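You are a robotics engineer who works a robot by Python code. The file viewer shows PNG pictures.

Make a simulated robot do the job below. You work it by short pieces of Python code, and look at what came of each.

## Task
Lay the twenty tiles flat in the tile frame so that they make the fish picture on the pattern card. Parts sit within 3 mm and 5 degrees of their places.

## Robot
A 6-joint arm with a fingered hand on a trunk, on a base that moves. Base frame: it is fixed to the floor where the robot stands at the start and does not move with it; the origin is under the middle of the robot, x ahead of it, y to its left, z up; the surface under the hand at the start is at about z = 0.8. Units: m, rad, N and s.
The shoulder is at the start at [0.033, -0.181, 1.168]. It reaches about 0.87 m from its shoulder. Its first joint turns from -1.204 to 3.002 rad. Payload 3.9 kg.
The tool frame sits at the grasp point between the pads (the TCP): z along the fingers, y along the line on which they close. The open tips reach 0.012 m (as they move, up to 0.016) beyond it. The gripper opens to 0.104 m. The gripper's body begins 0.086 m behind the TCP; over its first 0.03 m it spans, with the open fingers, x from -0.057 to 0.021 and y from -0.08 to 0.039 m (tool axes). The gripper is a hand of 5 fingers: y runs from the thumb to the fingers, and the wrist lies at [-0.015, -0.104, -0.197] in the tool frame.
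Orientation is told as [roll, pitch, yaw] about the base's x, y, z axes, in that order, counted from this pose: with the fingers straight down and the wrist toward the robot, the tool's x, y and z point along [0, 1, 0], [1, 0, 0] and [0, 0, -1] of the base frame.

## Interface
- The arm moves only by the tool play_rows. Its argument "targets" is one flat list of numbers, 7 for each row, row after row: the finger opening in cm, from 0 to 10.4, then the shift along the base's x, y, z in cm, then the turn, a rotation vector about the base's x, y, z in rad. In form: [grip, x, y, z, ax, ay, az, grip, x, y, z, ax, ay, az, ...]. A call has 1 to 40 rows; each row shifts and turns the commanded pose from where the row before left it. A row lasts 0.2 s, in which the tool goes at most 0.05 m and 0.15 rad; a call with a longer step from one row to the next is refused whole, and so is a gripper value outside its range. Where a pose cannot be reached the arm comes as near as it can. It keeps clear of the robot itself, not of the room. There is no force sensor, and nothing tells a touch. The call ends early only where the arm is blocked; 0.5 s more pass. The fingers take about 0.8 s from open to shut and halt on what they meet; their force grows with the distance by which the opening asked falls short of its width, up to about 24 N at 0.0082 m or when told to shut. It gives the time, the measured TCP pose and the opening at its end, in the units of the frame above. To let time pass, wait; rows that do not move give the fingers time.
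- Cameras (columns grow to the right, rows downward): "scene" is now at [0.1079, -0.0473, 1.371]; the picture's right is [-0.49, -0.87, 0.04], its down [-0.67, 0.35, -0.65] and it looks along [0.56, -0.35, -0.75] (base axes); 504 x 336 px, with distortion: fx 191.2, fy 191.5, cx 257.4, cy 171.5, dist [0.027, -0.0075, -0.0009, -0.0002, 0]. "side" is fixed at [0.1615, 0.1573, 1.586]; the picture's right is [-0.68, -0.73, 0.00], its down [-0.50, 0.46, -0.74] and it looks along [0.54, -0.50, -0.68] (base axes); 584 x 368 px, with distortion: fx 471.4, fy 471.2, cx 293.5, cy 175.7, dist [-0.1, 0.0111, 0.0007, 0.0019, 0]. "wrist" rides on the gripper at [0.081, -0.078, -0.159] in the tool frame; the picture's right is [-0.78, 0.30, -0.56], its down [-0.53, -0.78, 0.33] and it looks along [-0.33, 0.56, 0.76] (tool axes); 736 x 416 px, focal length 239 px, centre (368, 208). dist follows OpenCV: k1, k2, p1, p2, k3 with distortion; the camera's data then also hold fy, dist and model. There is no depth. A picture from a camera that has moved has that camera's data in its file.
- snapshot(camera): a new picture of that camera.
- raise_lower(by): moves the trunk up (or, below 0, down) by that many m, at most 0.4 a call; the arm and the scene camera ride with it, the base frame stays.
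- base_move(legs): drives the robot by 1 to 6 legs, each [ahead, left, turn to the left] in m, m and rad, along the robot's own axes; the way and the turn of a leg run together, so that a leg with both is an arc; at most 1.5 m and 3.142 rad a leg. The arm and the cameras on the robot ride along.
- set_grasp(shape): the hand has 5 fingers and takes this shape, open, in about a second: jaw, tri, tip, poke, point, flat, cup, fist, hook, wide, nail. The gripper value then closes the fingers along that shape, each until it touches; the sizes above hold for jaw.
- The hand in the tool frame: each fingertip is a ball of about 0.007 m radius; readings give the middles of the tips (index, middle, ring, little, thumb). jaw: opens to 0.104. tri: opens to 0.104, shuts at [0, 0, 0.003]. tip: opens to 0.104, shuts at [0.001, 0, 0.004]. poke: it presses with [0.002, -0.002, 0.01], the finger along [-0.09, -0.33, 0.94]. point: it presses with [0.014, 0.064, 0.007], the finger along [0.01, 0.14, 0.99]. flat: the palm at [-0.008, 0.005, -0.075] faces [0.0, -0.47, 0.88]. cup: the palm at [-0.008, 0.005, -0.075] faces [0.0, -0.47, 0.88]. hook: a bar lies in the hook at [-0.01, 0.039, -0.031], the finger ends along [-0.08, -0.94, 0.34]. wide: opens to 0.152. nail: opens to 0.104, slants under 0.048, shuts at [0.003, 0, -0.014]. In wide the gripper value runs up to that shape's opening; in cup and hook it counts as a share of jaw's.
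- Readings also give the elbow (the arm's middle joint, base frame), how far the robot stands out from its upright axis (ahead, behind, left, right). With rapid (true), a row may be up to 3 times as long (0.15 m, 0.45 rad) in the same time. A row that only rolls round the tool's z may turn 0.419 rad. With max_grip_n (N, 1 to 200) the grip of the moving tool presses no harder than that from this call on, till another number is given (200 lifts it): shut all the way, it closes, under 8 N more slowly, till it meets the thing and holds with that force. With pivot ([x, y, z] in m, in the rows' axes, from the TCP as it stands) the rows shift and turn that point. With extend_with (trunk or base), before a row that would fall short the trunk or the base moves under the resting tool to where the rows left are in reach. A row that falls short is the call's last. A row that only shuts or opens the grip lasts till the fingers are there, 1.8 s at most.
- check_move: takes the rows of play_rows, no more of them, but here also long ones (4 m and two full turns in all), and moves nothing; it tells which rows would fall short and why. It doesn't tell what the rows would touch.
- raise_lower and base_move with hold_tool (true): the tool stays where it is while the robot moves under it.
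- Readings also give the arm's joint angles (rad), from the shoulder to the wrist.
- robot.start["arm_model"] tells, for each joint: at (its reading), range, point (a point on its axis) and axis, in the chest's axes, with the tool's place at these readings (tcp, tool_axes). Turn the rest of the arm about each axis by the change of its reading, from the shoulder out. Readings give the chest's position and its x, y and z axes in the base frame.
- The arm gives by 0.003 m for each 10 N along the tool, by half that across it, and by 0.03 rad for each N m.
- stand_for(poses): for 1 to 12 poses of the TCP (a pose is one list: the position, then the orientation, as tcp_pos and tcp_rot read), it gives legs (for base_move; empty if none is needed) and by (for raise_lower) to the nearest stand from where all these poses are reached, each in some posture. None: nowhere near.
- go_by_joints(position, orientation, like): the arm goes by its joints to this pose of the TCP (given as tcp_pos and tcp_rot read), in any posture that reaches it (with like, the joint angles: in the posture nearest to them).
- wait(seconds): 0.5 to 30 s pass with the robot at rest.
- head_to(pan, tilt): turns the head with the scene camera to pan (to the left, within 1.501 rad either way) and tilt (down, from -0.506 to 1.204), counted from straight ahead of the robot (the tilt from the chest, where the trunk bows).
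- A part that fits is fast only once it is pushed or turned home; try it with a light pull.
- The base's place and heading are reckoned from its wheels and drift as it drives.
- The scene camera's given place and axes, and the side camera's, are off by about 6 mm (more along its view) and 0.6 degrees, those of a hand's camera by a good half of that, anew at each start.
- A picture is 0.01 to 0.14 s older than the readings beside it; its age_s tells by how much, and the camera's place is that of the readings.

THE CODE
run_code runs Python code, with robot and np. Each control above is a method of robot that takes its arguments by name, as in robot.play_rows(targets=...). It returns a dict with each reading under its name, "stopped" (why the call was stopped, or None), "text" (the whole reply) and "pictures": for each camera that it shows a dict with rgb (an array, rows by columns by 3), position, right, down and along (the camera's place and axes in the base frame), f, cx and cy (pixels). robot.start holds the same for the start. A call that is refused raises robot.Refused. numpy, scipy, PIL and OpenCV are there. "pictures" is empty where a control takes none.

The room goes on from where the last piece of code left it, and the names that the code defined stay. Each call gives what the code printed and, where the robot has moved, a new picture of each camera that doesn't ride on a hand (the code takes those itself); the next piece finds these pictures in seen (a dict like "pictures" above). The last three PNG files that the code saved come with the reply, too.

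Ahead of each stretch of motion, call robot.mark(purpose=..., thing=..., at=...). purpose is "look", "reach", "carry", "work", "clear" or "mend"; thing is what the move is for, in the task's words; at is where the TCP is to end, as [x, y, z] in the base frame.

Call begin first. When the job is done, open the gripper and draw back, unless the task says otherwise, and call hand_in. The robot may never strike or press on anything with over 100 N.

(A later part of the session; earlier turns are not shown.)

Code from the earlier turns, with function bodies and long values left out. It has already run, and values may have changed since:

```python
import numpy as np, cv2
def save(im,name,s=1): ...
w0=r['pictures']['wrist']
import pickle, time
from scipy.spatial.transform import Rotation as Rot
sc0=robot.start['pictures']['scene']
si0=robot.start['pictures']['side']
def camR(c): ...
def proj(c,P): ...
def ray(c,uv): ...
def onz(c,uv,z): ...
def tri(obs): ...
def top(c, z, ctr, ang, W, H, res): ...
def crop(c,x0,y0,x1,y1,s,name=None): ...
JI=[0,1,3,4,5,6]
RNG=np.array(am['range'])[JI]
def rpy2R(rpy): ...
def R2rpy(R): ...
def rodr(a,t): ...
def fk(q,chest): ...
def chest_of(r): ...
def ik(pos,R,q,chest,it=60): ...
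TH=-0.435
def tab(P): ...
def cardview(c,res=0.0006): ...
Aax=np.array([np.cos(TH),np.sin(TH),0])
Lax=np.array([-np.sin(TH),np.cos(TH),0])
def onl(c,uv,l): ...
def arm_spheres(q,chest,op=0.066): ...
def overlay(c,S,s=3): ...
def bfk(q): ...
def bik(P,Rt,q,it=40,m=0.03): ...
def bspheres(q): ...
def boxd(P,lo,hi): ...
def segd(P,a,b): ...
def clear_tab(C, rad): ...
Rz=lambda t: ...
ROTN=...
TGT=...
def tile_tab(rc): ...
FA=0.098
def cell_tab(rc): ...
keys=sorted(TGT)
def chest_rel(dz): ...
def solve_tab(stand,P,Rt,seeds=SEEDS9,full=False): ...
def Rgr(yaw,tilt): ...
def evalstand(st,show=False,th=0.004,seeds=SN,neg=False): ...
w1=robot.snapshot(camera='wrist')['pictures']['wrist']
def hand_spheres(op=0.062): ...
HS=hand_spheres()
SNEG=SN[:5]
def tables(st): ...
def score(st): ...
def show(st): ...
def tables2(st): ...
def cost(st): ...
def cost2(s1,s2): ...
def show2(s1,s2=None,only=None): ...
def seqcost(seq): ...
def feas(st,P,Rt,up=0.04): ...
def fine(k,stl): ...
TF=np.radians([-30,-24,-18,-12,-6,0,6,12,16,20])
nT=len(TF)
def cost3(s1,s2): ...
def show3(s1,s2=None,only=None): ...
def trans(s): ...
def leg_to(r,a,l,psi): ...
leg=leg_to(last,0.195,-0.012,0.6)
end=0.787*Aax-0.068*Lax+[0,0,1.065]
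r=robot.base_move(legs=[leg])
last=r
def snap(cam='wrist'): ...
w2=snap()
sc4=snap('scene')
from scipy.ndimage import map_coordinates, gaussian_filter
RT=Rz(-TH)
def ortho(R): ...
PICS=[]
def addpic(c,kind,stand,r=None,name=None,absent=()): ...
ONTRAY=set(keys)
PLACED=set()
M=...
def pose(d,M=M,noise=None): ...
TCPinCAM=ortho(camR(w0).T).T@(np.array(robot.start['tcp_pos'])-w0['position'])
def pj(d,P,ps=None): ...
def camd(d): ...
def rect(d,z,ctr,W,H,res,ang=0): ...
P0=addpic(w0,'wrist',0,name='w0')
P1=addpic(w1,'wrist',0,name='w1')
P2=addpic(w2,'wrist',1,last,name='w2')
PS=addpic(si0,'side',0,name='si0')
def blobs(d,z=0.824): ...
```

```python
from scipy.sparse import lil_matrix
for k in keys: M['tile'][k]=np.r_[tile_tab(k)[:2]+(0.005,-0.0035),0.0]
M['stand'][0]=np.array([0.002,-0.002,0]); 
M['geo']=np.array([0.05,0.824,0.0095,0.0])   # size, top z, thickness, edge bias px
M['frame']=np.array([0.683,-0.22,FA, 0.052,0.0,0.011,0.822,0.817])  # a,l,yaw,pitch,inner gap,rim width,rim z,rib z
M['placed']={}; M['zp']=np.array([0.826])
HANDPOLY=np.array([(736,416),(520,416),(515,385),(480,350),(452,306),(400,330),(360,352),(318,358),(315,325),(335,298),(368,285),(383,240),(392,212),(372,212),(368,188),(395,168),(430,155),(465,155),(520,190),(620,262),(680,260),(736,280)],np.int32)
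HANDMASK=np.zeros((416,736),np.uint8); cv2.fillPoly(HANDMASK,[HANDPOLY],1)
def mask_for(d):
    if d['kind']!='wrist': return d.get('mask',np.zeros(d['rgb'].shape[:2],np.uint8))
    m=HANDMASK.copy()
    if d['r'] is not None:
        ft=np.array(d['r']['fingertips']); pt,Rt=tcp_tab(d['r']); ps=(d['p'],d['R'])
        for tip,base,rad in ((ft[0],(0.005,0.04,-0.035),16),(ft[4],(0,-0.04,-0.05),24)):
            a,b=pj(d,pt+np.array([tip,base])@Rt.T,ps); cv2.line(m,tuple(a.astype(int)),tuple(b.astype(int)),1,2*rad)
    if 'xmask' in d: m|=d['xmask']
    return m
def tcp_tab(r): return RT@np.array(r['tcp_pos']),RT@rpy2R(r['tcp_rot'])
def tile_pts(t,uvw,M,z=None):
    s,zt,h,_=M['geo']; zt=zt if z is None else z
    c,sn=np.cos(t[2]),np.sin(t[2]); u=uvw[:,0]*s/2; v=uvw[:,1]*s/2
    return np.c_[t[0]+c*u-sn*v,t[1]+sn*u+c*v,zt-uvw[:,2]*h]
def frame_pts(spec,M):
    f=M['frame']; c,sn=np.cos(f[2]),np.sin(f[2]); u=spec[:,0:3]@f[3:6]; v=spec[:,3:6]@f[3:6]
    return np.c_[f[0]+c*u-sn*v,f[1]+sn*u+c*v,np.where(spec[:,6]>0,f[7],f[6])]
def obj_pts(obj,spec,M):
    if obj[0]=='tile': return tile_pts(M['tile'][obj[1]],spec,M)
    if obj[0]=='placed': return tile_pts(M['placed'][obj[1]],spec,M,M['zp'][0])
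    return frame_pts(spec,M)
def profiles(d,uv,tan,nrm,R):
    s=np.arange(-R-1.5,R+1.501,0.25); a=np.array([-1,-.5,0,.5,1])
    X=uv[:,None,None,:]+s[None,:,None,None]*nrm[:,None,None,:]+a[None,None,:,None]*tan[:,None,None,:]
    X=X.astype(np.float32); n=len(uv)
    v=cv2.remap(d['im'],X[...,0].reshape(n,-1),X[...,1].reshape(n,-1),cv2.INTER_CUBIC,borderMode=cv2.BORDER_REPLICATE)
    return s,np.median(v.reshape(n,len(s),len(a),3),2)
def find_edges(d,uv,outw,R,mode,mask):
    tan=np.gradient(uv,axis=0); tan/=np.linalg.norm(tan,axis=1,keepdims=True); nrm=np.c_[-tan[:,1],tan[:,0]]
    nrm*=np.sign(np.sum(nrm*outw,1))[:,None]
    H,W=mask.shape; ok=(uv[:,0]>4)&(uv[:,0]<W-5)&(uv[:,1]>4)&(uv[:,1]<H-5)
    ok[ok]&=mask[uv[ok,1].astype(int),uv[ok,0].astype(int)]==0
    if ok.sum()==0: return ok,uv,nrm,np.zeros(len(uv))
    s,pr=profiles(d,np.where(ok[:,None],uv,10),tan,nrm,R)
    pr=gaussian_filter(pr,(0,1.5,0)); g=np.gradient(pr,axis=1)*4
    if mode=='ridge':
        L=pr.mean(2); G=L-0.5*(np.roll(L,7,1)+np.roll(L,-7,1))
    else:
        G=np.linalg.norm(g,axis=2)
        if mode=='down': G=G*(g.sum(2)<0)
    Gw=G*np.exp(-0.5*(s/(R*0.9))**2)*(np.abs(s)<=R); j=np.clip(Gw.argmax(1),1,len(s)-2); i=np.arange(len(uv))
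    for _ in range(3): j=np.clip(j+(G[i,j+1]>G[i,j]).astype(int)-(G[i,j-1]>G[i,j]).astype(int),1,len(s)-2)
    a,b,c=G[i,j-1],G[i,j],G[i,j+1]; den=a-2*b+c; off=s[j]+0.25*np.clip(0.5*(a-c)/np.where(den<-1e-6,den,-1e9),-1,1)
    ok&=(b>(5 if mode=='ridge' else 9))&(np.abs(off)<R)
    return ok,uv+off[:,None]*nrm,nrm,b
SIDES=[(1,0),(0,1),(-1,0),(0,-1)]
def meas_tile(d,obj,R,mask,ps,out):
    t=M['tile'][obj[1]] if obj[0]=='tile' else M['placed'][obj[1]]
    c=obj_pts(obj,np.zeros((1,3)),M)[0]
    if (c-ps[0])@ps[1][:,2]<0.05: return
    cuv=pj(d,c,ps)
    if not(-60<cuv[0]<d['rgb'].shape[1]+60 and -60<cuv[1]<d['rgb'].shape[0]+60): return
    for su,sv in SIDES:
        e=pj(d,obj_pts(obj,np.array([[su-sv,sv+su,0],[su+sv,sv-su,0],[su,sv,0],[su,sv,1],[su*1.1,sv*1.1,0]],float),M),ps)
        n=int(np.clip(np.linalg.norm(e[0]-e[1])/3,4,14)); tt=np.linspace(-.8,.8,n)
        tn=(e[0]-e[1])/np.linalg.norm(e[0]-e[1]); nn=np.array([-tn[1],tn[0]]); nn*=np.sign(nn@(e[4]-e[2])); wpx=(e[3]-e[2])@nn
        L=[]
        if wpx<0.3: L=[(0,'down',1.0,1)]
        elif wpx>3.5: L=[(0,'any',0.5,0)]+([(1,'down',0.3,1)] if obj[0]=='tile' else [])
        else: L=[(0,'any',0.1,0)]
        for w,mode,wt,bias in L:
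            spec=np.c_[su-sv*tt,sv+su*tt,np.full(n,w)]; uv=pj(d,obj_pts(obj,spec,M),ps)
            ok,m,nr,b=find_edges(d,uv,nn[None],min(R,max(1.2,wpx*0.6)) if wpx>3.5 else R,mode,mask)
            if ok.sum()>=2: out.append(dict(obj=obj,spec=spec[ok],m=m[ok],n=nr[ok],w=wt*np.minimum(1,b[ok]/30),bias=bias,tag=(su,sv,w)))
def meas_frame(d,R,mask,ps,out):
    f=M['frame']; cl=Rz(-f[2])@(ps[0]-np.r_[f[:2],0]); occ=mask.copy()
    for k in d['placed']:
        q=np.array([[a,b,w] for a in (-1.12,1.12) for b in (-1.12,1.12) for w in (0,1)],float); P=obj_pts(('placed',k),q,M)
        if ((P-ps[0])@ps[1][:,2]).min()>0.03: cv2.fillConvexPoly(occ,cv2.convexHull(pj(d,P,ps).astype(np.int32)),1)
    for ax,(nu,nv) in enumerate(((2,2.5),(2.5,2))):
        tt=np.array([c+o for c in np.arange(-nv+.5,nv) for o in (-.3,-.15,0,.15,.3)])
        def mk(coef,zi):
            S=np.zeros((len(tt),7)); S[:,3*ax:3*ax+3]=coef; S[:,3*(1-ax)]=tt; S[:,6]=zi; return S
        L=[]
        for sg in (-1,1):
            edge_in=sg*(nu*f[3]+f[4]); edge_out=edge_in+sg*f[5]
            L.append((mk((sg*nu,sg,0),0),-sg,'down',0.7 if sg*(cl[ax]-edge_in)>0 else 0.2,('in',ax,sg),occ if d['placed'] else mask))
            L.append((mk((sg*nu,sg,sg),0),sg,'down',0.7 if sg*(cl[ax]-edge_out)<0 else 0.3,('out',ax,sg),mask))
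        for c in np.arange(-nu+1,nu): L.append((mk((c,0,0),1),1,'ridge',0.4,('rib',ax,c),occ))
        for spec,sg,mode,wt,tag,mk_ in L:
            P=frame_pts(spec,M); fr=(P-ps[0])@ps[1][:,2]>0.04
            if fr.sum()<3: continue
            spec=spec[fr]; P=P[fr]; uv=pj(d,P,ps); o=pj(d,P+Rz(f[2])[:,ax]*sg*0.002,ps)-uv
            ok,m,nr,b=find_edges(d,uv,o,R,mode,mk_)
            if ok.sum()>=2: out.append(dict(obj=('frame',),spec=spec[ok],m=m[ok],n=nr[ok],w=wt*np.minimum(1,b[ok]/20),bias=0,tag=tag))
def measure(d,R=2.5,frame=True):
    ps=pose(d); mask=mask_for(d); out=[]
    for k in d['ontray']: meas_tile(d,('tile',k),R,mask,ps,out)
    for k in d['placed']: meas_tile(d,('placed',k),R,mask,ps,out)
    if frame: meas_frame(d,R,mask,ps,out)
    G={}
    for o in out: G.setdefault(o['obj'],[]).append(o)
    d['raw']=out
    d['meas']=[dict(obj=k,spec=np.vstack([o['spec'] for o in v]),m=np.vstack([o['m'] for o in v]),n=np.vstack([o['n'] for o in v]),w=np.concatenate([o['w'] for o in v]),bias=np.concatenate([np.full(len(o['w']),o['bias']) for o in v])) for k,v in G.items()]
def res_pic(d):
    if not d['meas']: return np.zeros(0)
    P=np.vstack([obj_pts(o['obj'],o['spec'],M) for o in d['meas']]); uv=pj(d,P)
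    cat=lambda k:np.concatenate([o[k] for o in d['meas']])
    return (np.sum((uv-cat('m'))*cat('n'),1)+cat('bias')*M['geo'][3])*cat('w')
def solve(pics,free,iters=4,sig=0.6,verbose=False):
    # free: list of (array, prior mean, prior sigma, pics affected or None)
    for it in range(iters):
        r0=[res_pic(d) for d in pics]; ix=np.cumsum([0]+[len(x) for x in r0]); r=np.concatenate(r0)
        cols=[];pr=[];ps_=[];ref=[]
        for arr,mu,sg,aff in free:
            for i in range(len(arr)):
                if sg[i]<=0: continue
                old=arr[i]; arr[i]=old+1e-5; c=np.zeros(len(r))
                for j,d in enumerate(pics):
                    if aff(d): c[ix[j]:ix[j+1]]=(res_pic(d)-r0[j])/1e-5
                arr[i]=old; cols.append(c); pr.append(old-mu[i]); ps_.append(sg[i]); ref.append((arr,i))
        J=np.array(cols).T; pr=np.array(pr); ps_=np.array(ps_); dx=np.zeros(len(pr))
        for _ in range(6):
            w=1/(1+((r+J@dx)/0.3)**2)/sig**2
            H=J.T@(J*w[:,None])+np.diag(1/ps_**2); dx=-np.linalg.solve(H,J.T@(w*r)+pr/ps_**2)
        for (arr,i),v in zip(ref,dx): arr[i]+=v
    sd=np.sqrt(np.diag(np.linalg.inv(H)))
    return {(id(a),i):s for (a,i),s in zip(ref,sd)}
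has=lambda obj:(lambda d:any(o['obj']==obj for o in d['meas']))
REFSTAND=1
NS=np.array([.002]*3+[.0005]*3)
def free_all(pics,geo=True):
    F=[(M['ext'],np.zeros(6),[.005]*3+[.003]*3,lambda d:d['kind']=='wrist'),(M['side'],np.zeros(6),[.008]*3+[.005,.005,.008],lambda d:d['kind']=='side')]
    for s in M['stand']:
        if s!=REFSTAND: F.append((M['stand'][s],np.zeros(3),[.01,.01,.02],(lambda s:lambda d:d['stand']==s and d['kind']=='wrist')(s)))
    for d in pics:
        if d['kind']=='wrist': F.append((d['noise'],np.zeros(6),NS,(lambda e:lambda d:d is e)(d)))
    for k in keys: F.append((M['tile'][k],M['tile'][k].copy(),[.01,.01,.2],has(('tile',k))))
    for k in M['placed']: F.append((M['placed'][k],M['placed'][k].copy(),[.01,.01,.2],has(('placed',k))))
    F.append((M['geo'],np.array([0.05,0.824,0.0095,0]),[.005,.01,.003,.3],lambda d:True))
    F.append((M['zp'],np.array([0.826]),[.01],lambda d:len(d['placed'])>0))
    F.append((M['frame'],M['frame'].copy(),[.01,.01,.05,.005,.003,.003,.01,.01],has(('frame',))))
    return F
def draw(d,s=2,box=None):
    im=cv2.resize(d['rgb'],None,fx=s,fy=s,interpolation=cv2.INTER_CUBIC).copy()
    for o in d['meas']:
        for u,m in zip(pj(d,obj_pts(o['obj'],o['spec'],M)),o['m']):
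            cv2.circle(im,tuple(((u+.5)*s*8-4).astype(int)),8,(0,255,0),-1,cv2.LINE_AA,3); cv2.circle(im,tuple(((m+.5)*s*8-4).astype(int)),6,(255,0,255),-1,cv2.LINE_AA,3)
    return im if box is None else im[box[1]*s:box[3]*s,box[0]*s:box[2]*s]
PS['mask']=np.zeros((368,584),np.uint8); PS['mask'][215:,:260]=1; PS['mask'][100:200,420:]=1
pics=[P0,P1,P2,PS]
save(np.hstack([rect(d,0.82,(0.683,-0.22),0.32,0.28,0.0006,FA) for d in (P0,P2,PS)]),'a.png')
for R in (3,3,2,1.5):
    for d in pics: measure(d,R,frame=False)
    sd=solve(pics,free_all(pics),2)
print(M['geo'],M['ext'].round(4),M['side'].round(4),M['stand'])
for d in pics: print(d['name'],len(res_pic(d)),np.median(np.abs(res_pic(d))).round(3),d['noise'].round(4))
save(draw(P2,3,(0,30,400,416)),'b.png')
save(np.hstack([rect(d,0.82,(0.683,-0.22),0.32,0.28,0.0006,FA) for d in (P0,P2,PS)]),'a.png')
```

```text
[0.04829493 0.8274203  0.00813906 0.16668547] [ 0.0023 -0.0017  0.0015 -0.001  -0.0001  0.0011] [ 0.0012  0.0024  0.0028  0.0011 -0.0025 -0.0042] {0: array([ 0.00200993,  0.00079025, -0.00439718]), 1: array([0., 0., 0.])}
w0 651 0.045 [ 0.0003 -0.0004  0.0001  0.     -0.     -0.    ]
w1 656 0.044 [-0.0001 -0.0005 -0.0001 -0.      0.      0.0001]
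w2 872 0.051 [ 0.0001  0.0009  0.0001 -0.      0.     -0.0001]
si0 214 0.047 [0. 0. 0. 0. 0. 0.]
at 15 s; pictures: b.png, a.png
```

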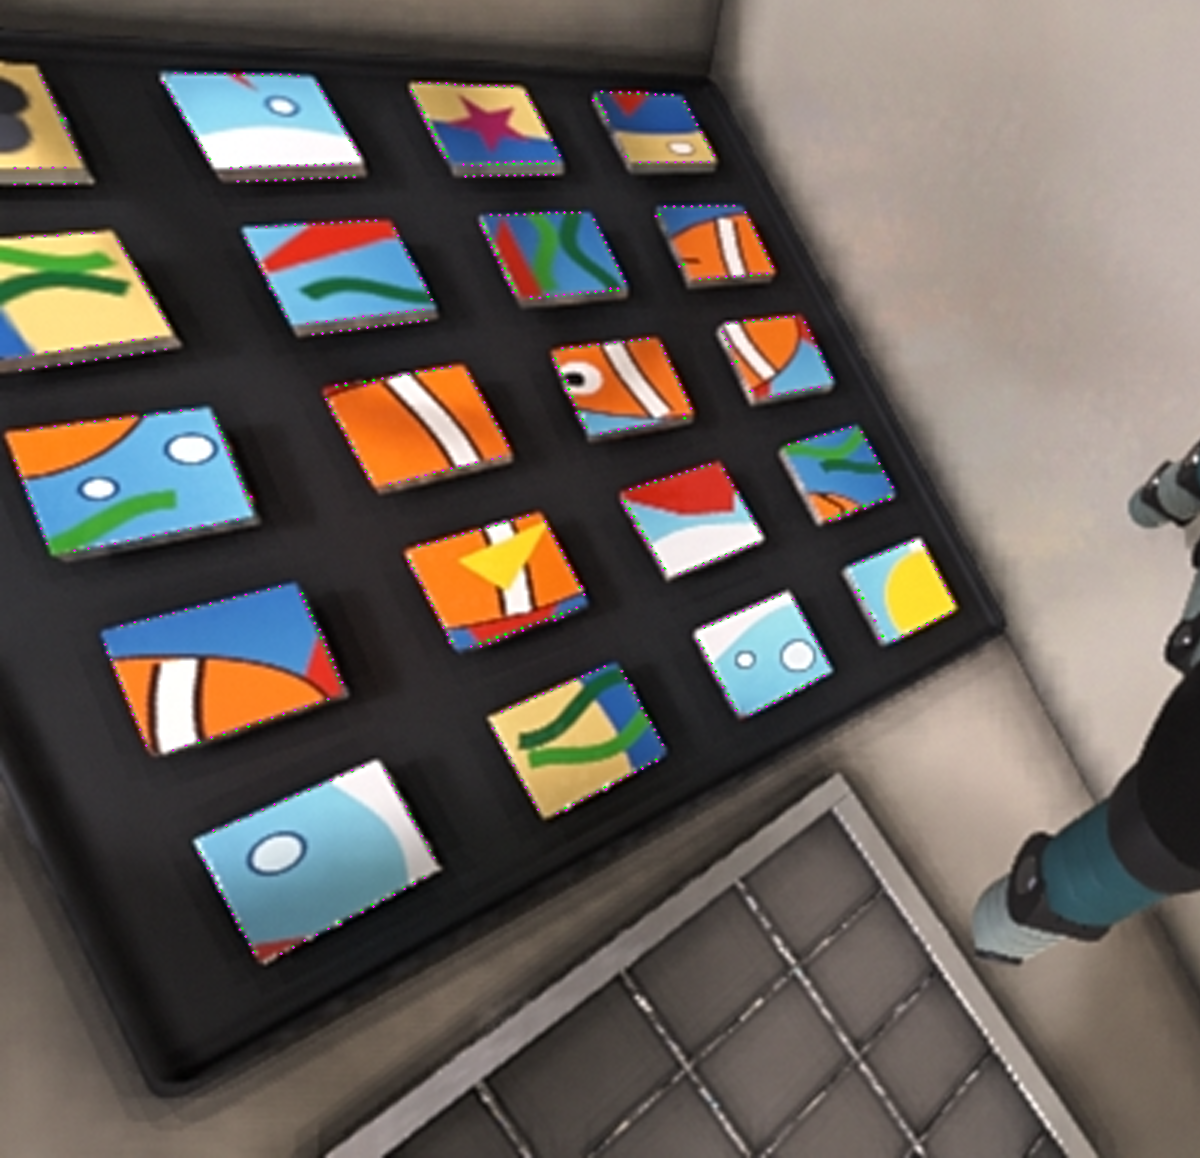

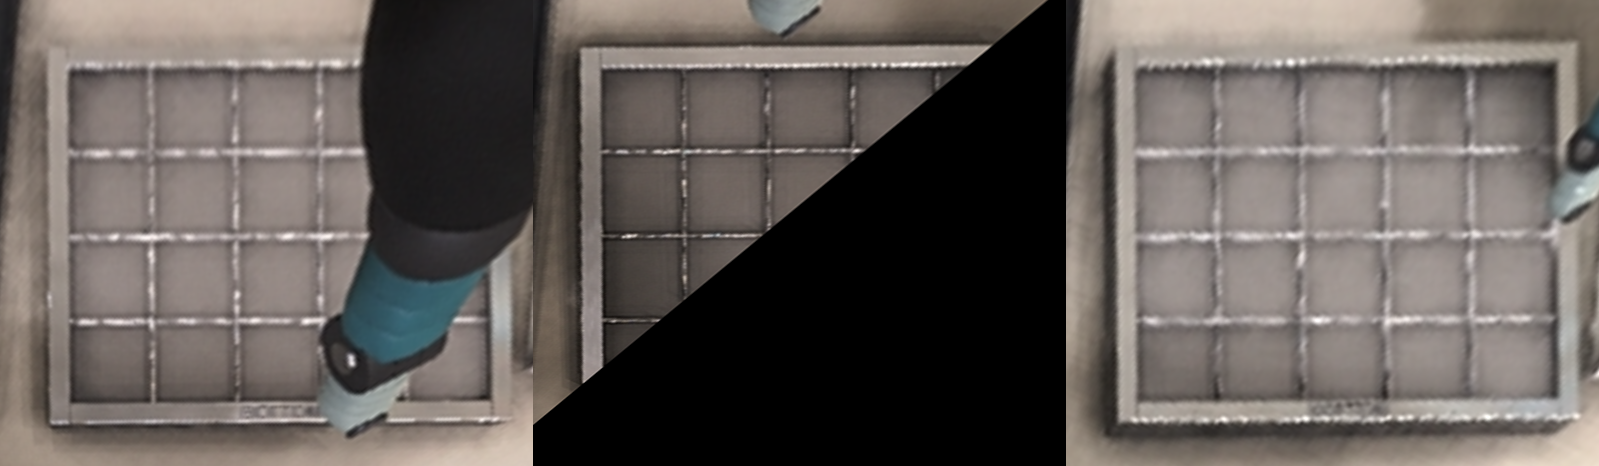

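```python
M['frame'][:]=[0.682,-0.228,FA,0.0505,-0.0005,0.012,0.822,0.820]
for R in (2.5,2,2,1.5):
    for d in pics: measure(d,R)
    F=free_all(pics); sd=solve(pics,F,2)
print(M['geo'].round(4),M['ext'].round(4),M['side'].round(4),M['stand']); print(M['frame'].round(4))
print([round(sd[(id(M['frame']),i)],4) for i in range(8)],[round(sd[(id(M['geo']),i)],4) for i in range(4)])
for k in keys: print(k,M['tile'][k].round(4))
def gam(im,g=0.45,mx=255): return (np.clip(im/mx,0,1)**g*255).astype(np.uint8)
save(gam(crop(w0,40,0,380,250,4),0.7,110),'a.png')
save(gam(crop(si0,200,160,360,310,8),0.7,110),'b.png')
save(np.hstack([draw(P0,4,(240,175,420,390)),draw(PS,4,(310,155,490,370))[:860] if False else np.pad(draw(PS,4,(310,150,490,300)),((0,260),(0,0),(0,0)))]),'c.png')
```

```text
[0.0483 0.8274 0.0081 0.1692] [ 0.0022 -0.0015  0.0016 -0.0013 -0.0001  0.001 ] [ 0.0006  0.0017  0.0042  0.0018 -0.0028 -0.004 ] {0: array([ 0.0019693 ,  0.00084743, -0.00434893]), 1: array([0., 0., 0.])}
[ 6.825e-01 -2.273e-01  1.047e-01  5.070e-02 -7.000e-04  1.200e-02
  8.212e-01  8.193e-01]
[np.float64(0.0021), np.float64(0.0027), np.float64(0.004), np.float64(0.0004), np.float64(0.0004), np.float64(0.0003), np.float64(0.0035), np.float64(0.0035)] [np.float64(0.0004), np.float64(0.0034), np.float64(0.0004), np.float64(0.1304)]
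(0, 0) [0.8551 0.3089 0.0081]
(0, 1) [ 0.8553  0.2299 -0.0363]
(0, 2) [ 0.8555  0.1514 -0.047 ]
(0, 3) [0.8556 0.0728 0.014 ]
(0, 4) [ 0.8562 -0.0058 -0.0044]
(1, 0) [0.7735 0.309  0.009 ]
(1, 1) [ 0.7736  0.23   -0.0209]
(1, 2) [ 0.7739  0.1513 -0.0437]
(1, 3) [0.7742 0.0728 0.0438]
(1, 4) [ 0.7744 -0.0059  0.0164]
(2, 0) [0.6918 0.3088 0.0476]
(2, 1) [0.692  0.2301 0.0147]
(2, 2) [0.6922 0.1511 0.0244]
(2, 3) [0.6924 0.0725 0.0105]
(2, 4) [ 0.6927 -0.0063  0.0261]
(3, 0) [ 0.61    0.3089 -0.009 ]
(3, 1) [0.6103 0.23   0.0532]
(3, 2) [ 0.6106  0.1511 -0.0476]
(3, 3) [ 0.6108  0.0722 -0.0349]
(3, 4) [ 0.6111 -0.0064  0.0329]
at 15 s; pictures: a.png, b.png, c.png
```

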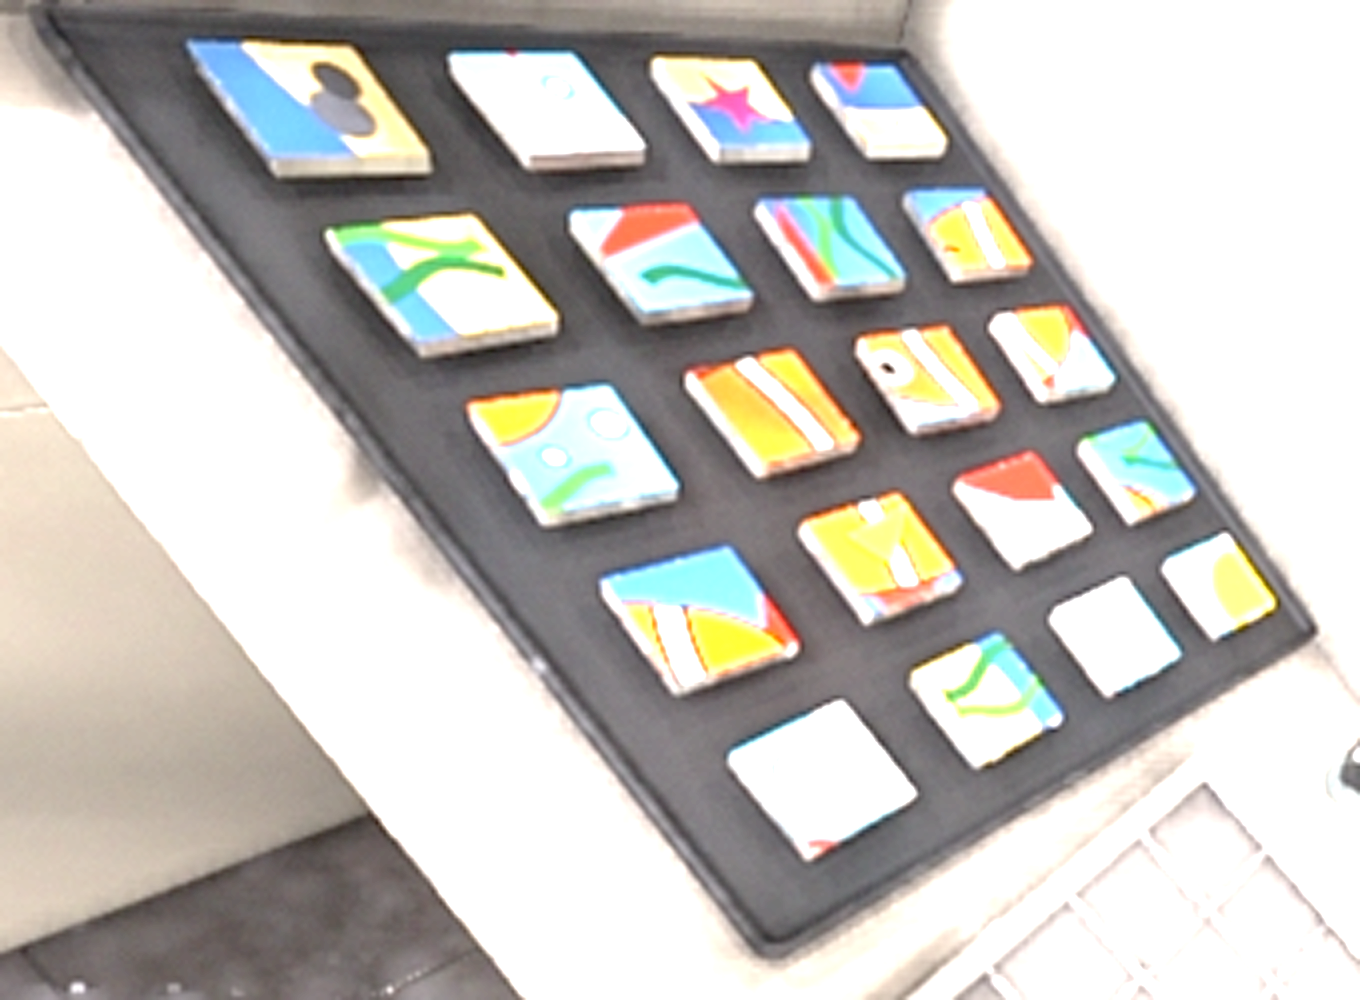

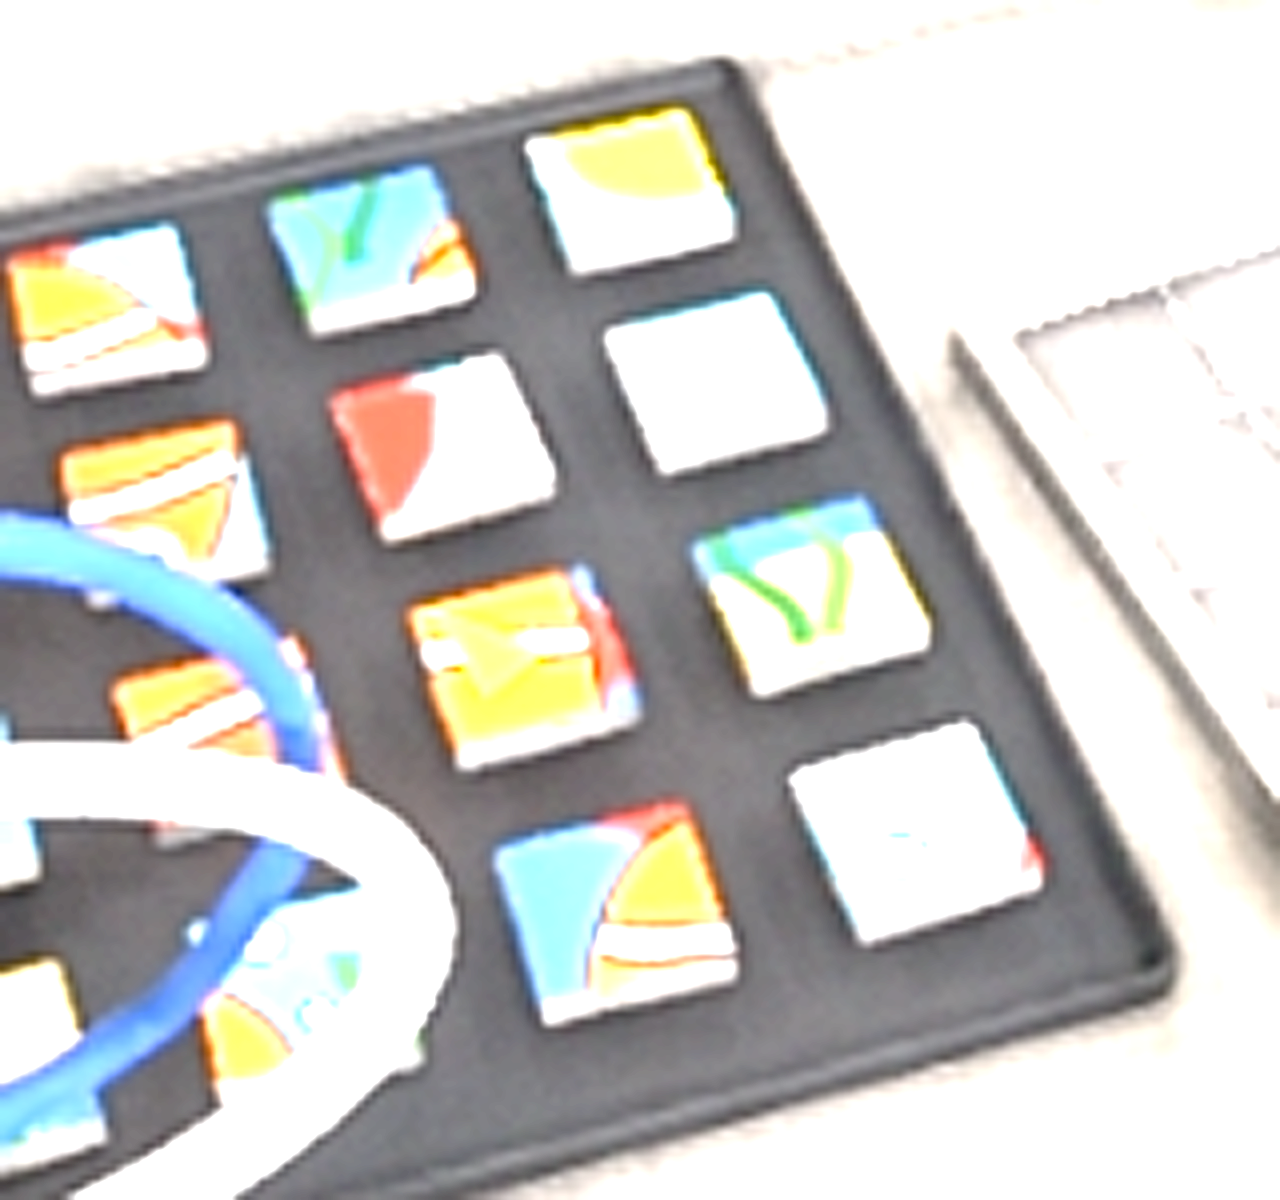

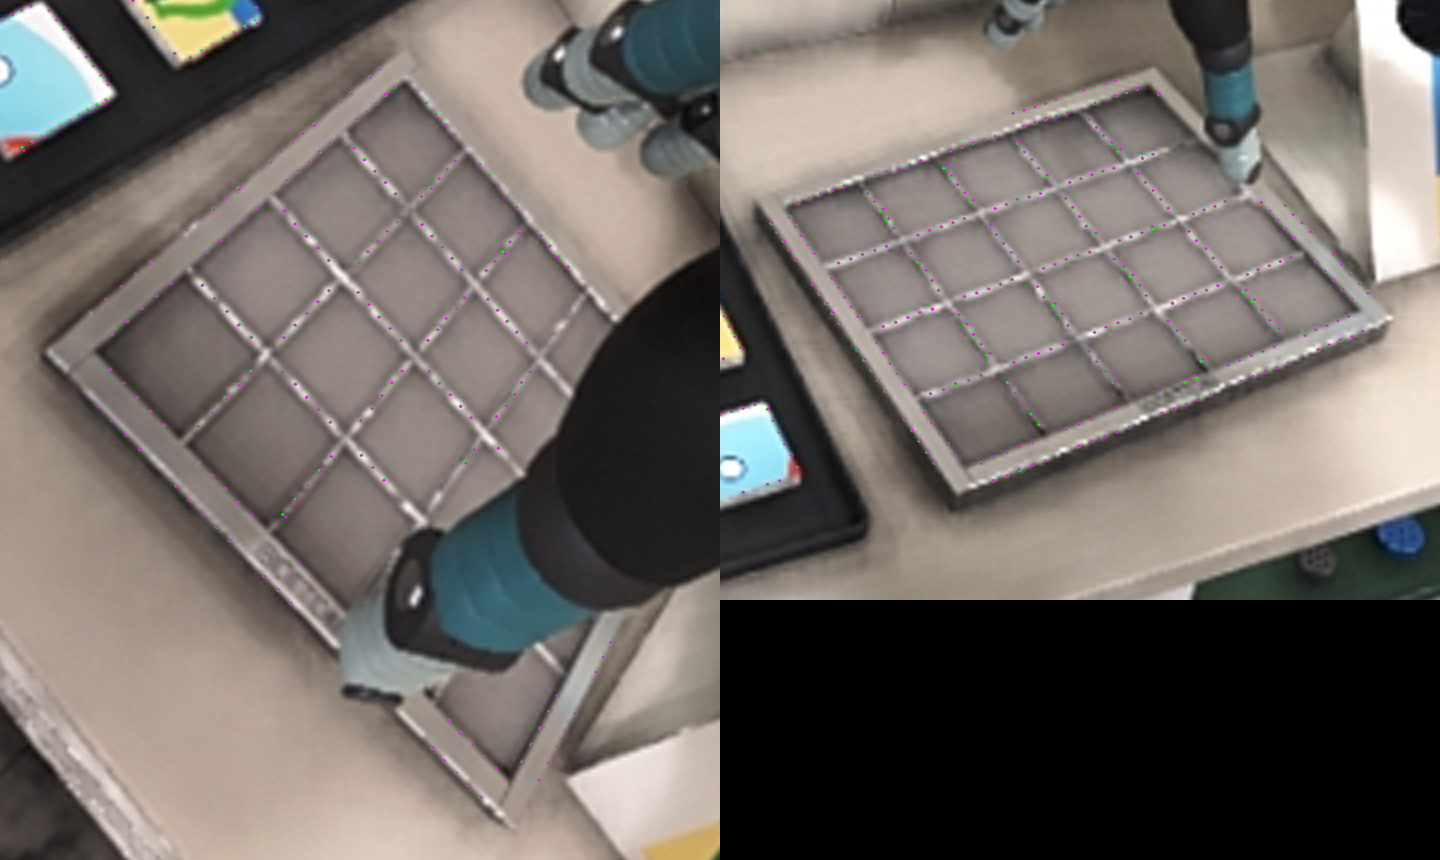

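```python
STAND=1
def w2r(p,R=None):
    # true table frame -> robot's reckoned table frame
    s=M['stand'][STAND]; c0=np.array([0.2,0,0]); Ri=Rz(-s[2]); q=c0+Ri@(np.asarray(p)-c0-np.r_[s[:2],0])
    return q if R is None else (q,Ri@R)
def r2w(p,R=None):
    s=M['stand'][STAND]; c0=np.array([0.2,0,0]); Rs=Rz(s[2]); q=c0+Rs@(np.asarray(p)-c0)+np.r_[s[:2],0]
    return q if R is None else (q,Rs@R)
CMD=dict(zip(('p','R'),tcp_tab(last))); CMD['g']=10.4; CMD['yaw']=0.161-TH; CMD['tilt']=0.0
def chest_tab(r):
    cp,cR=chest_of(r); return r2w(RT@cp,RT@cR)
def qof(r): return np.array(r['joint angles'])[JI]
def follow(Ps,Rs,r=None,chest=None,q0=None):
    r=r or last; cp,cR=chest or chest_tab(r); q=(qof(r) if q0 is None else q0)[None].copy(); Q=[];E=[]
    for p,R in zip(Ps,Rs):
        q,e=bik(((p-cp)@cR)[None],(cR.T@R)[None],q,m=0.02); Q.append(q[0]); E.append(e[0])
    Q=np.array(Q); C,rad=bspheres(Q); cl=clear_tab(C@cR.T+cp,rad)
    return Q,np.array(E),cl
def sm(x): x=np.clip(x,0,1); return x*x*(3-2*x)
def timed(P,Rs,G,vmax=0.042,wmax=0.135,ramp=2.0,nmin=2):
    dp=np.linalg.norm(np.diff(P,axis=0),axis=1); dw=np.linalg.norm(Rot.from_matrix(Rs[1:]@Rs[:-1].transpose(0,2,1)).as_rotvec(),axis=1)
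    c=np.r_[0,np.cumsum(np.maximum(np.maximum(dp/vmax,dw/wmax),1e-7))]; T=c[-1]
    n=max(nmin,int(np.ceil(T+min(ramp,np.sqrt(T)*1.4))));  t=(np.arange(n)+.5)
    v=np.minimum(1,np.minimum(t,n-t)/min(ramp,n/2)); s=np.cumsum(v)/v.sum()*T
    i=np.interp(s,c,np.arange(len(c)))
    lo=np.minimum(i.astype(int),len(c)-2); fr=i-lo
    Pn=P[lo]*(1-fr[:,None])+P[lo+1]*fr[:,None]; Gn=G[lo]*(1-fr)+G[lo+1]*fr
    Rn=np.array([ortho(Rs[a]*(1-f)+Rs[a+1]*f) for a,f in zip(lo,fr)])
    return Pn,Rn,Gn
def rows_of(P,Rs,G):
    rows=[]; p,R=CMD['p'],CMD['R']
    for pw,Rw,g in zip(P,Rs,G):
        pn,Rn=w2r(pw,Rw); rows+=[float(g),*map(float,RT.T@(pn-p)*100),*map(float,RT.T@Rot.from_matrix(Rn@R.T).as_rotvec())]; p,R=pn,Rn
    return rows,p,R
def cmdw(): return r2w(CMD['p'],CMD['R'])
def arc(p1,yaw1,tilt1,g1,up0=0.03,up1=0.03,via=None,bow=(0,0,0),rs=(0.1,0.9),ts=None,tb=0.0,R1=None,gs=(0.1,0.7)):
    p0,R0=cmdw(); s=np.linspace(0,1,201); p1=np.asarray(p1,float)
    c0=p0+[0,0,up0]; c1=p1+[0,0,up1]
    h=sm((s-0.0)/1.0)
    P=((1-s)**3)[:,None]*p0+(3*s*(1-s)**2)[:,None]*c0+(3*s*s*(1-s))[:,None]*c1+(s**3)[:,None]*p1
    P=P+(np.sin(np.pi*s)**2)[:,None]*np.asarray(bow,float)
    u=sm((s-rs[0])/(rs[1]-rs[0])); ts=ts or rs; ut=sm((s-ts[0])/(ts[1]-ts[0]))
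    yaw=CMD['yaw']+(yaw1-CMD['yaw'])*u; tl=CMD['tilt']+(tilt1-CMD['tilt'])*ut+tb*np.sin(np.pi*s)**2
    e0=Rot.from_matrix(Rgr(CMD['yaw'],CMD['tilt']).T@R0).as_rotvec(); e1=np.zeros(3) if R1 is None else Rot.from_matrix(Rgr(yaw1,tilt1).T@R1).as_rotvec()
    Rs=np.array([Rgr(y,t)@Rot.from_rotvec(e0*(1-w)+e1*w).as_matrix() for y,t,w in zip(yaw,tl,u)])
    G=CMD['g']+(g1-CMD['g'])*sm((s-gs[0])/(gs[1]-gs[0]))
    return dict(zip('PRG',timed(P,Rs,G)),yaw=yaw1,tilt=tilt1)
def report(path,chk=True):
    Q,E,cl=follow(path['P'],path['R'])
    dq=np.abs(np.diff(np.vstack([qof(last),Q]),axis=0)).max()
    print('rows',len(Q),'ikerr',E.max().round(4),'dq',dq.round(2),'clear',{k:int(v.min()*1000) for k,v in cl.items()},'qend',Q[-1].round(2),'margin',np.minimum(Q-RNG[:,0],RNG[:,1]-Q).min(0).round(2))
    if chk:
        rows,_,_=rows_of(path['P'],path['R'],path['G']); print(robot.check_move(targets=rows)['text'])
    return Q,E,cl
LOG=[]
def play(path,**kw):
    global last
    rows,p,R=rows_of(path['P'],path['R'],path['G'])
    r=robot.play_rows(targets=rows,**kw); last=r
    CMD.update(p=p,R=R,g=float(path['G'][-1]),yaw=path.get('yaw',CMD['yaw']),tilt=path.get('tilt',CMD['tilt']))
    pt,Rt=tcp_tab(r); ft=np.array(r['fingertips'])
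    LOG.append((p.copy(),R.copy(),r))
    print('t',r['time'],'stopped',r['stopped'],'read-cmd mm',((pt-p)*1000).round(1),'mrad',(Rot.from_matrix(Rt@R.T).as_rotvec()*1000).round(0),'grip',r['grip_width'],'tips',(ft[[0,4]]*1000).round(1).tolist(),'chest z',r['chest position'][2])
    return r
def mark(purpose,thing,p): robot.mark(purpose=purpose,thing=thing,at=[round(float(v),4) for v in RT.T@w2r(p)])
k=(2,4); t=M['tile'][k]
path=arc([t[0],t[1],M['geo'][1]+0.035],t[2],0.0,6.2,up0=-0.05,up1=0.05,rs=(0,0.9))
Q,E,cl=report(path); print(path['P'].round(3))
```

```text
rows 8 ikerr 0.0002 dq 0.24 clear {'back': 64, 'left': 273, 'hose': 108, 'rail': 138, 'card': 198, 'table': 150} qend [-0.06 -0.05  1.79 -0.4  -1.18  0.6 ] margin [1.09 0.36 0.44 2.18 0.55 2.4 ]
would fall short: row 6, 7, 8 (row 6: the arm would meet the robot's body; short by 0.007 m and 0.017 rad; the last pose is in reach with the trunk moved by -0.2 m; with extend_with the robot looks for a place from which the rows are in reach)
fingertips at the last pose, as now bent (base frame): [[0.678, -0.319, 0.863], [0.618, -0.303, 0.912], [0.608, -0.316, 0.92], [0.602, -0.326, 0.926], [0.57, -0.272, 0.863]]
[[ 0.786 -0.073  1.055]
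 [ 0.777 -0.067  1.027]
 [ 0.759 -0.054  0.995]
 [ 0.74  -0.04   0.964]
 [ 0.721 -0.027  0.932]
 [ 0.703 -0.014  0.899]
 [ 0.694 -0.007  0.872]
 [ 0.693 -0.006  0.862]]
at 18 s; pictures: scene, side
```

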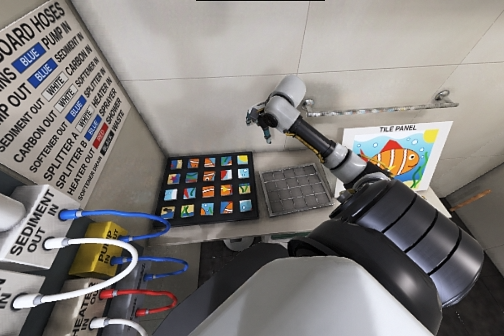

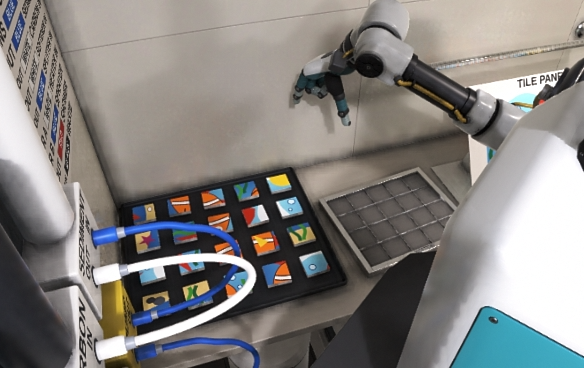

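```python
import re
print(Q.round(2))
def chk_q(Qs):
    cp,cR=chest_tab(last); p,R,_,_=bfk(np.array(Qs)); p0,R0,_,_=bfk(qof(last)[None])
    P=p@cR.T+cp; Rs=cR@R
    rows,_,_=rows_of(P,Rs,np.full(len(P),6.2)); tx=robot.check_move(targets=rows)['text']
    m=re.search(r'would fall short: row (\d+)',tx)
    return (int(m.group(1))-1 if m else None),tx.split('\n')[0]
q0=qof(last); LIM=[]
t=time.time()
for q1 in (-0.7,-0.4,-0.2,0,0.2,0.4,0.6,0.8,1.0):
  for q4 in (1.0,1.8,2.3):
    a=q0.copy(); a[0]=q1; a[2]=q4; a[1]=0.7
    Qs=[q0+(a-q0)*s for s in np.linspace(0.2,1,5)]+[np.r_[a[0],v,a[2:]] for v in np.arange(0.6,-0.37,-0.03)]
    i,tx=chk_q(Qs); LIM.append((q1,q4,None if i is None else Qs[i][1]))
    print(q1,q4,None if i is None else (i,round(Qs[i][1],2)),tx[tx.find('('):][:70])
print(time.time()-t)
```

```text
[[ 0.11  0.81  2.07  0.68 -1.41  0.37]
 [ 0.08  0.68  2.07  0.53 -1.43  0.38]
 [ 0.05  0.48  2.06  0.28 -1.46  0.4 ]
 [ 0.03  0.29  2.03  0.05 -1.45  0.42]
 [ 0.    0.12  1.97 -0.16 -1.39  0.47]
 [-0.03  0.    1.89 -0.33 -1.3   0.54]
 [-0.06 -0.04  1.82 -0.39 -1.22  0.59]
 [-0.06 -0.05  1.79 -0.4  -1.18  0.6 ]]
-0.7 1.0 (24, np.float64(0.03)) (row 25: the arm would meet the robot's body; short by 0.018 m and 0.0
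-0.7 1.8 (18, np.float64(0.21)) (row 19: the arm would meet the robot's body; short by 0.015 m and 0.0
-0.7 2.3 (13, np.float64(0.36)) (row 14: the arm would meet the robot's body; short by 0.009 m and 0.0
-0.4 1.0 (20, np.float64(0.15)) (row 21: the arm would meet the robot's body; short by 0.018 m and 0.0
-0.4 1.8 (18, np.float64(0.21)) (row 19: the arm would meet the robot's body; short by 0.014 m and 0.0
-0.4 2.3 (25, np.float64(-0.0)) (row 26: the arm would meet the robot's body; short by 0.011 m and 0.0
-0.2 1.0 (20, np.float64(0.15)) (row 21: the arm would meet the robot's body; short by 0.018 m and 0.0
-0.2 1.8 (25, np.float64(-0.0)) (row 26: the arm would meet the robot's body; short by 0.012 m and 0.0
-0.2 2.3 (25, np.float64(-0.0)) (row 26: the arm would meet the robot's body; short by 0.009 m and 0.0
0 1.0 (20, np.float64(0.15)) (row 21: the arm would meet the robot's body; short by 0.017 m and 0.0
0 1.8 (26, np.float64(-0.03)) (row 27: the arm would meet the robot's body; short by 0.015 m and 0.0
0 2.3 (25, np.float64(-0.0)) (row 26: the arm would meet the robot's body; short by 0.006 m and 0.0
0.2 1.0 (31, np.float64(-0.18)) (row 32: the arm would meet the robot's body; short by 0.012 m and 0.0
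0.2 1.8 (31, np.float64(-0.18)) (row 32: the arm would meet the robot's body; short by 0.013 m and 0.0
0.2 2.3 (30, np.float64(-0.15)) (row 31: the arm would meet the robot's body; short by 0.004 m and 0.0
0.4 1.0 (32, np.float64(-0.21)) (row 33: the arm would meet the robot's body; short by 0.021 m and 0.0
0.4 1.8 (32, np.float64(-0.21)) (row 33: the arm would meet the robot's body; short by 0.014 m and 0.0
0.4 2.3 (31, np.float64(-0.18)) (row 32: the arm would meet the robot's body; short by 0.005 m and 0.0
0.6 1.0 (34, np.float64(-0.27)) (row 35: the arm would meet the robot's body; short by 0.018 m and 0.0
0.6 1.8 (34, np.float64(-0.27)) (row 35: the arm would meet the robot's body; short by 0.015 m and 0.0
0.6 2.3 (34, np.float64(-0.27)) (row 35: the arm would meet the robot's body; short by 0.012 m and 0.0
0.8 1.0 (36, np.float64(-0.33)) (row 37: the arm would meet the robot's body; short by 0.023 m and 0.0
0.8 1.8 (35, np.float64(-0.3)) (row 36: the arm would meet the robot's body; short by 0.004 m and 0.0
0.8 2.3 (35, np.float64(-0.3)) (row 36: the arm would meet the robot's body; short by 0.006 m and 0.0
1.0 1.0 (37, np.float64(-0.36)) (row 38: the arm would meet the robot's body; short by 0.01 m and 0.01
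1.0 1.8 (37, np.float64(-0.36)) (row 38: the arm would meet the robot's body; short by 0.01 m and 0.01
1.0 2.3 (37, np.float64(-0.36)) (row 38: the arm would meet the robot's body; short by 0.009 m and 0.0
11.3030104637146
at 30 s; pictures: scene, side
```

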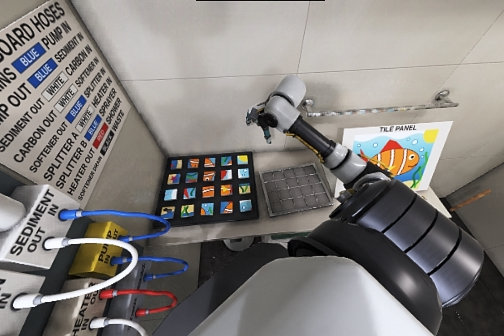

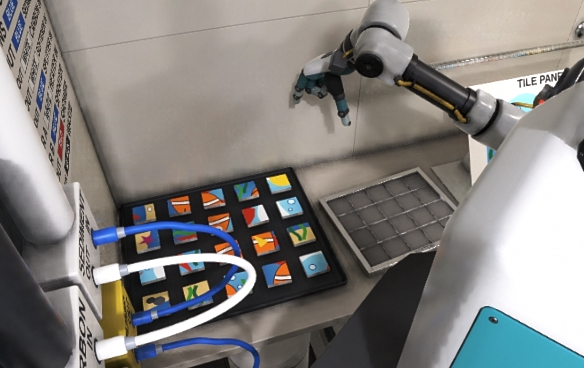

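```python
def q2min(q1): return np.interp(q1,[-0.4,0.05,0.2,0.4,0.6,0.8,1.0],[0.05,0.04,-0.11,-0.15,-0.22,-0.26,-0.31])
nH=len(HS)
def selfclear(q,C,rad):
    cam=C[:,nH-2]; fa=C[:,nH+4:]; d=(np.linalg.norm(fa-cam[:,None],axis=2)-rad[nH+4:]-0.024).min(1)
    return q[:,1]-q2min(q[:,0]),d
def feas(st,P,Rt,up=0.03,seeds=SNEG):
    a,l,psi,dz=st; Rb=Rz(psi); p0,R0=chest_rel(dz); cp=np.array([a,l,0])+Rb@p0; cR=Rb@R0
    n=len(P); k=len(seeds); Pr=np.repeat(P,k,0); Rc=np.repeat(cR.T@Rt,k,0); q=np.tile(seeds,(n,1)); c=np.ones(n*k); act=np.arange(n*k)
    for h in (0,up):
        q2,e=bik((Pr[act]+[0,0,h]-cp)@cR,Rc[act],q[act],m=0.05); 
        if h==0: q[act]=q2
        C,rad=bspheres(q2); c2=np.min(list(clear_tab(C@cR.T+cp,rad).values()),0); s1,s2=selfclear(q2,C,rad)
        c2[(e>1e-3)|(q2[:,4]>-0.2)|(q2[:,2]<0.3)|(s1<0)|(s2<0.0)]=-1
        c[act]=np.minimum(c[act],c2); act=act[c2>-0.5]
        if len(act)==0: break
    c=c.reshape(n,k); q=q.reshape(n,k,6)
    return c.max(1),q[np.arange(n),c.argmax(1)]
def tile_tab(rc): return np.r_[M['tile'][rc][:2],0.826]
def cell_xy(rc):
    f=M['frame']; return f[:2]+Rz(f[2])[:2,:2]@np.array([(1.5-rc[0])*f[3],(2-rc[1])*f[3]])
def cell_tab(rc): return np.r_[cell_xy(rc),0.832]
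FA=M['frame'][2]
PF=np.array([tile_tab(k) for k in keys for y in range(4) for t in TF]+[cell_tab(TGT[k]) for k in keys for y in range(4) for t in TF])
RF=np.array([Rgr(y*np.pi/2+M['tile'][k][2],t) for k in keys for y in range(4) for t in TF]+[Rgr((y+ROTN[k])*np.pi/2+FA,t) for k in keys for y in range(4) for t in TF])
TB3={}; t=time.time(); AB,LB=0.198,-0.015
for psi in (0.2,0.35,0.5,0.595,0.7,0.8,0.9,1.0,1.1,1.2,1.3):
    for dz in (-0.02,0.03,0.08,0.13,0.181):
        TB3[(AB,LB,psi,dz)]=feas((AB,LB,psi,dz),PF,RF)[0].reshape(2,20,4,nT)
print(time.time()-t)
sts=list(TB3); n=len(sts); C2=np.array([[cost3(a,b) for b in sts] for a in sts]); CM=C2[np.arange(n),np.arange(n)]
for i,k in enumerate(keys):
    o=np.argsort(CM[:,i])[:3]; print(k,(CM[:,i]<40).sum(),[(sts[j][2:],round(float(CM[j,i]),1)) for j in o],'pair',C2[:,:,i].min().round(1))
show3((AB,LB,0.595,0.181))
```

```text
80.9423189163208
(0, 0) 6 [((0.595, 0.08), 2.0), ((1.0, 0.181), 2.4), ((0.8, 0.13), 2.4)] pair 1.6
(0, 1) 5 [((0.8, 0.181), 2.2), ((0.595, 0.08), 2.2), ((0.595, 0.13), 2.2)] pair 2.2
(0, 2) 5 [((0.8, 0.181), 1.7), ((0.9, 0.181), 1.7), ((1.0, 0.181), 1.7)] pair 1.7
(0, 3) 0 [((0.2, -0.02), 50.0), ((0.2, 0.03), 50.0), ((0.2, 0.08), 50.0)] pair 50.0
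(0, 4) 10 [((0.5, 0.13), 2.2), ((0.8, 0.181), 2.2), ((0.7, 0.181), 2.2)] pair 2.2
(1, 0) 7 [((0.7, 0.13), 0.4), ((0.9, 0.181), 0.4), ((0.8, 0.181), 0.8)] pair 0.4
(1, 1) 8 [((1.0, 0.181), 0.0), ((0.9, 0.181), 0.0), ((0.8, 0.181), 0.0)] pair 0.0
(1, 2) 0 [((0.2, -0.02), 50.0), ((0.2, 0.03), 50.0), ((0.2, 0.08), 50.0)] pair 0.0
(1, 3) 6 [((0.5, 0.08), 0.0), ((0.5, 0.13), 0.0), ((0.7, 0.181), 0.0)] pair 0.0
(1, 4) 15 [((0.5, 0.181), 0.0), ((0.8, 0.13), 0.0), ((0.8, 0.181), 0.0)] pair 0.0
(2, 0) 3 [((1.2, 0.181), 1.2), ((1.1, 0.13), 1.2), ((1.3, 0.181), 1.7)] pair 0.9
(2, 1) 13 [((0.5, 0.181), 0.4), ((1.0, 0.181), 0.4), ((1.1, 0.181), 0.4)] pair 0.0
(2, 2) 5 [((0.7, 0.181), 0.8), ((0.8, 0.181), 0.8), ((0.595, 0.181), 0.8)] pair 0.0
(2, 3) 9 [((0.9, 0.181), 0.0), ((0.8, 0.181), 0.4), ((0.595, 0.181), 0.8)] pair 0.0
(2, 4) 21 [((0.7, 0.181), 0.0), ((0.8, 0.13), 0.0), ((0.8, 0.181), 0.0)] pair 0.0
(3, 0) 2 [((0.7, 0.181), 2.0), ((0.8, 0.181), 2.0), ((0.2, -0.02), 50.0)] pair 0.9
(3, 1) 3 [((0.595, 0.181), 1.8), ((0.5, 0.181), 2.0), ((0.7, 0.181), 2.0)] pair 1.8
(3, 2) 55 [((0.2, -0.02), 0.0), ((0.2, 0.03), 0.0), ((0.2, 0.08), 0.0)] pair 0.0
(3, 3) 9 [((1.0, 0.181), 0.4), ((0.9, 0.181), 0.4), ((0.7, 0.181), 0.8)] pair 0.0
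(3, 4) 10 [((0.7, 0.181), 0.4), ((0.8, 0.181), 0.4), ((0.7, 0.13), 0.4)] pair 0.0
(0, 0) (3, 2) -1 
(0, 1) (2, 3) 1 
(0, 2) (1, 1) 1 y0:0(6),6(6),12(6)
(0, 3) (2, 4) 2 y1:-12(4),-6(4)
(0, 4) (0, 4) 0 y0:-30(5),-24(5),-18(5),-12(5),-6(5)
(1, 0) (3, 1) 1 y1:-24(14)
(1, 1) (2, 0) 1 
(1, 2) (1, 3) 1 
(1, 3) (0, 2) 1 y0:0(6); y3:12(51),16(47),20(44)
(1, 4) (0, 3) -1 y0:-12(17),-6(32),0(49),6(61),12(64),16(64),20(63); y1:-30(91),-24(94),-18(85),-12(73),-6(61),0(49)
(2, 0) (0, 0) 1 
(2, 1) (1, 0) 2 
(2, 2) (1, 2) -1 y1:-12(109); y2:-24(42)
(2, 3) (2, 2) -1 y1:-18(106),-12(101)
(2, 4) (3, 0) 0 y0:12(129),16(128),20(124); y1:-30(144),-24(146),-18(145),-12(147),-6(141)
(3, 0) (3, 3) 2 
(3, 1) (3, 4) 2 y2:-30(22),-24(15)
(3, 2) (1, 4) 0 
(3, 3) (2, 1) 1 
(3, 4) (0, 1) 0 y1:-30(61),-24(55),-18(50),-12(47)
at 30 s; pictures: none, as the robot has not moved
```

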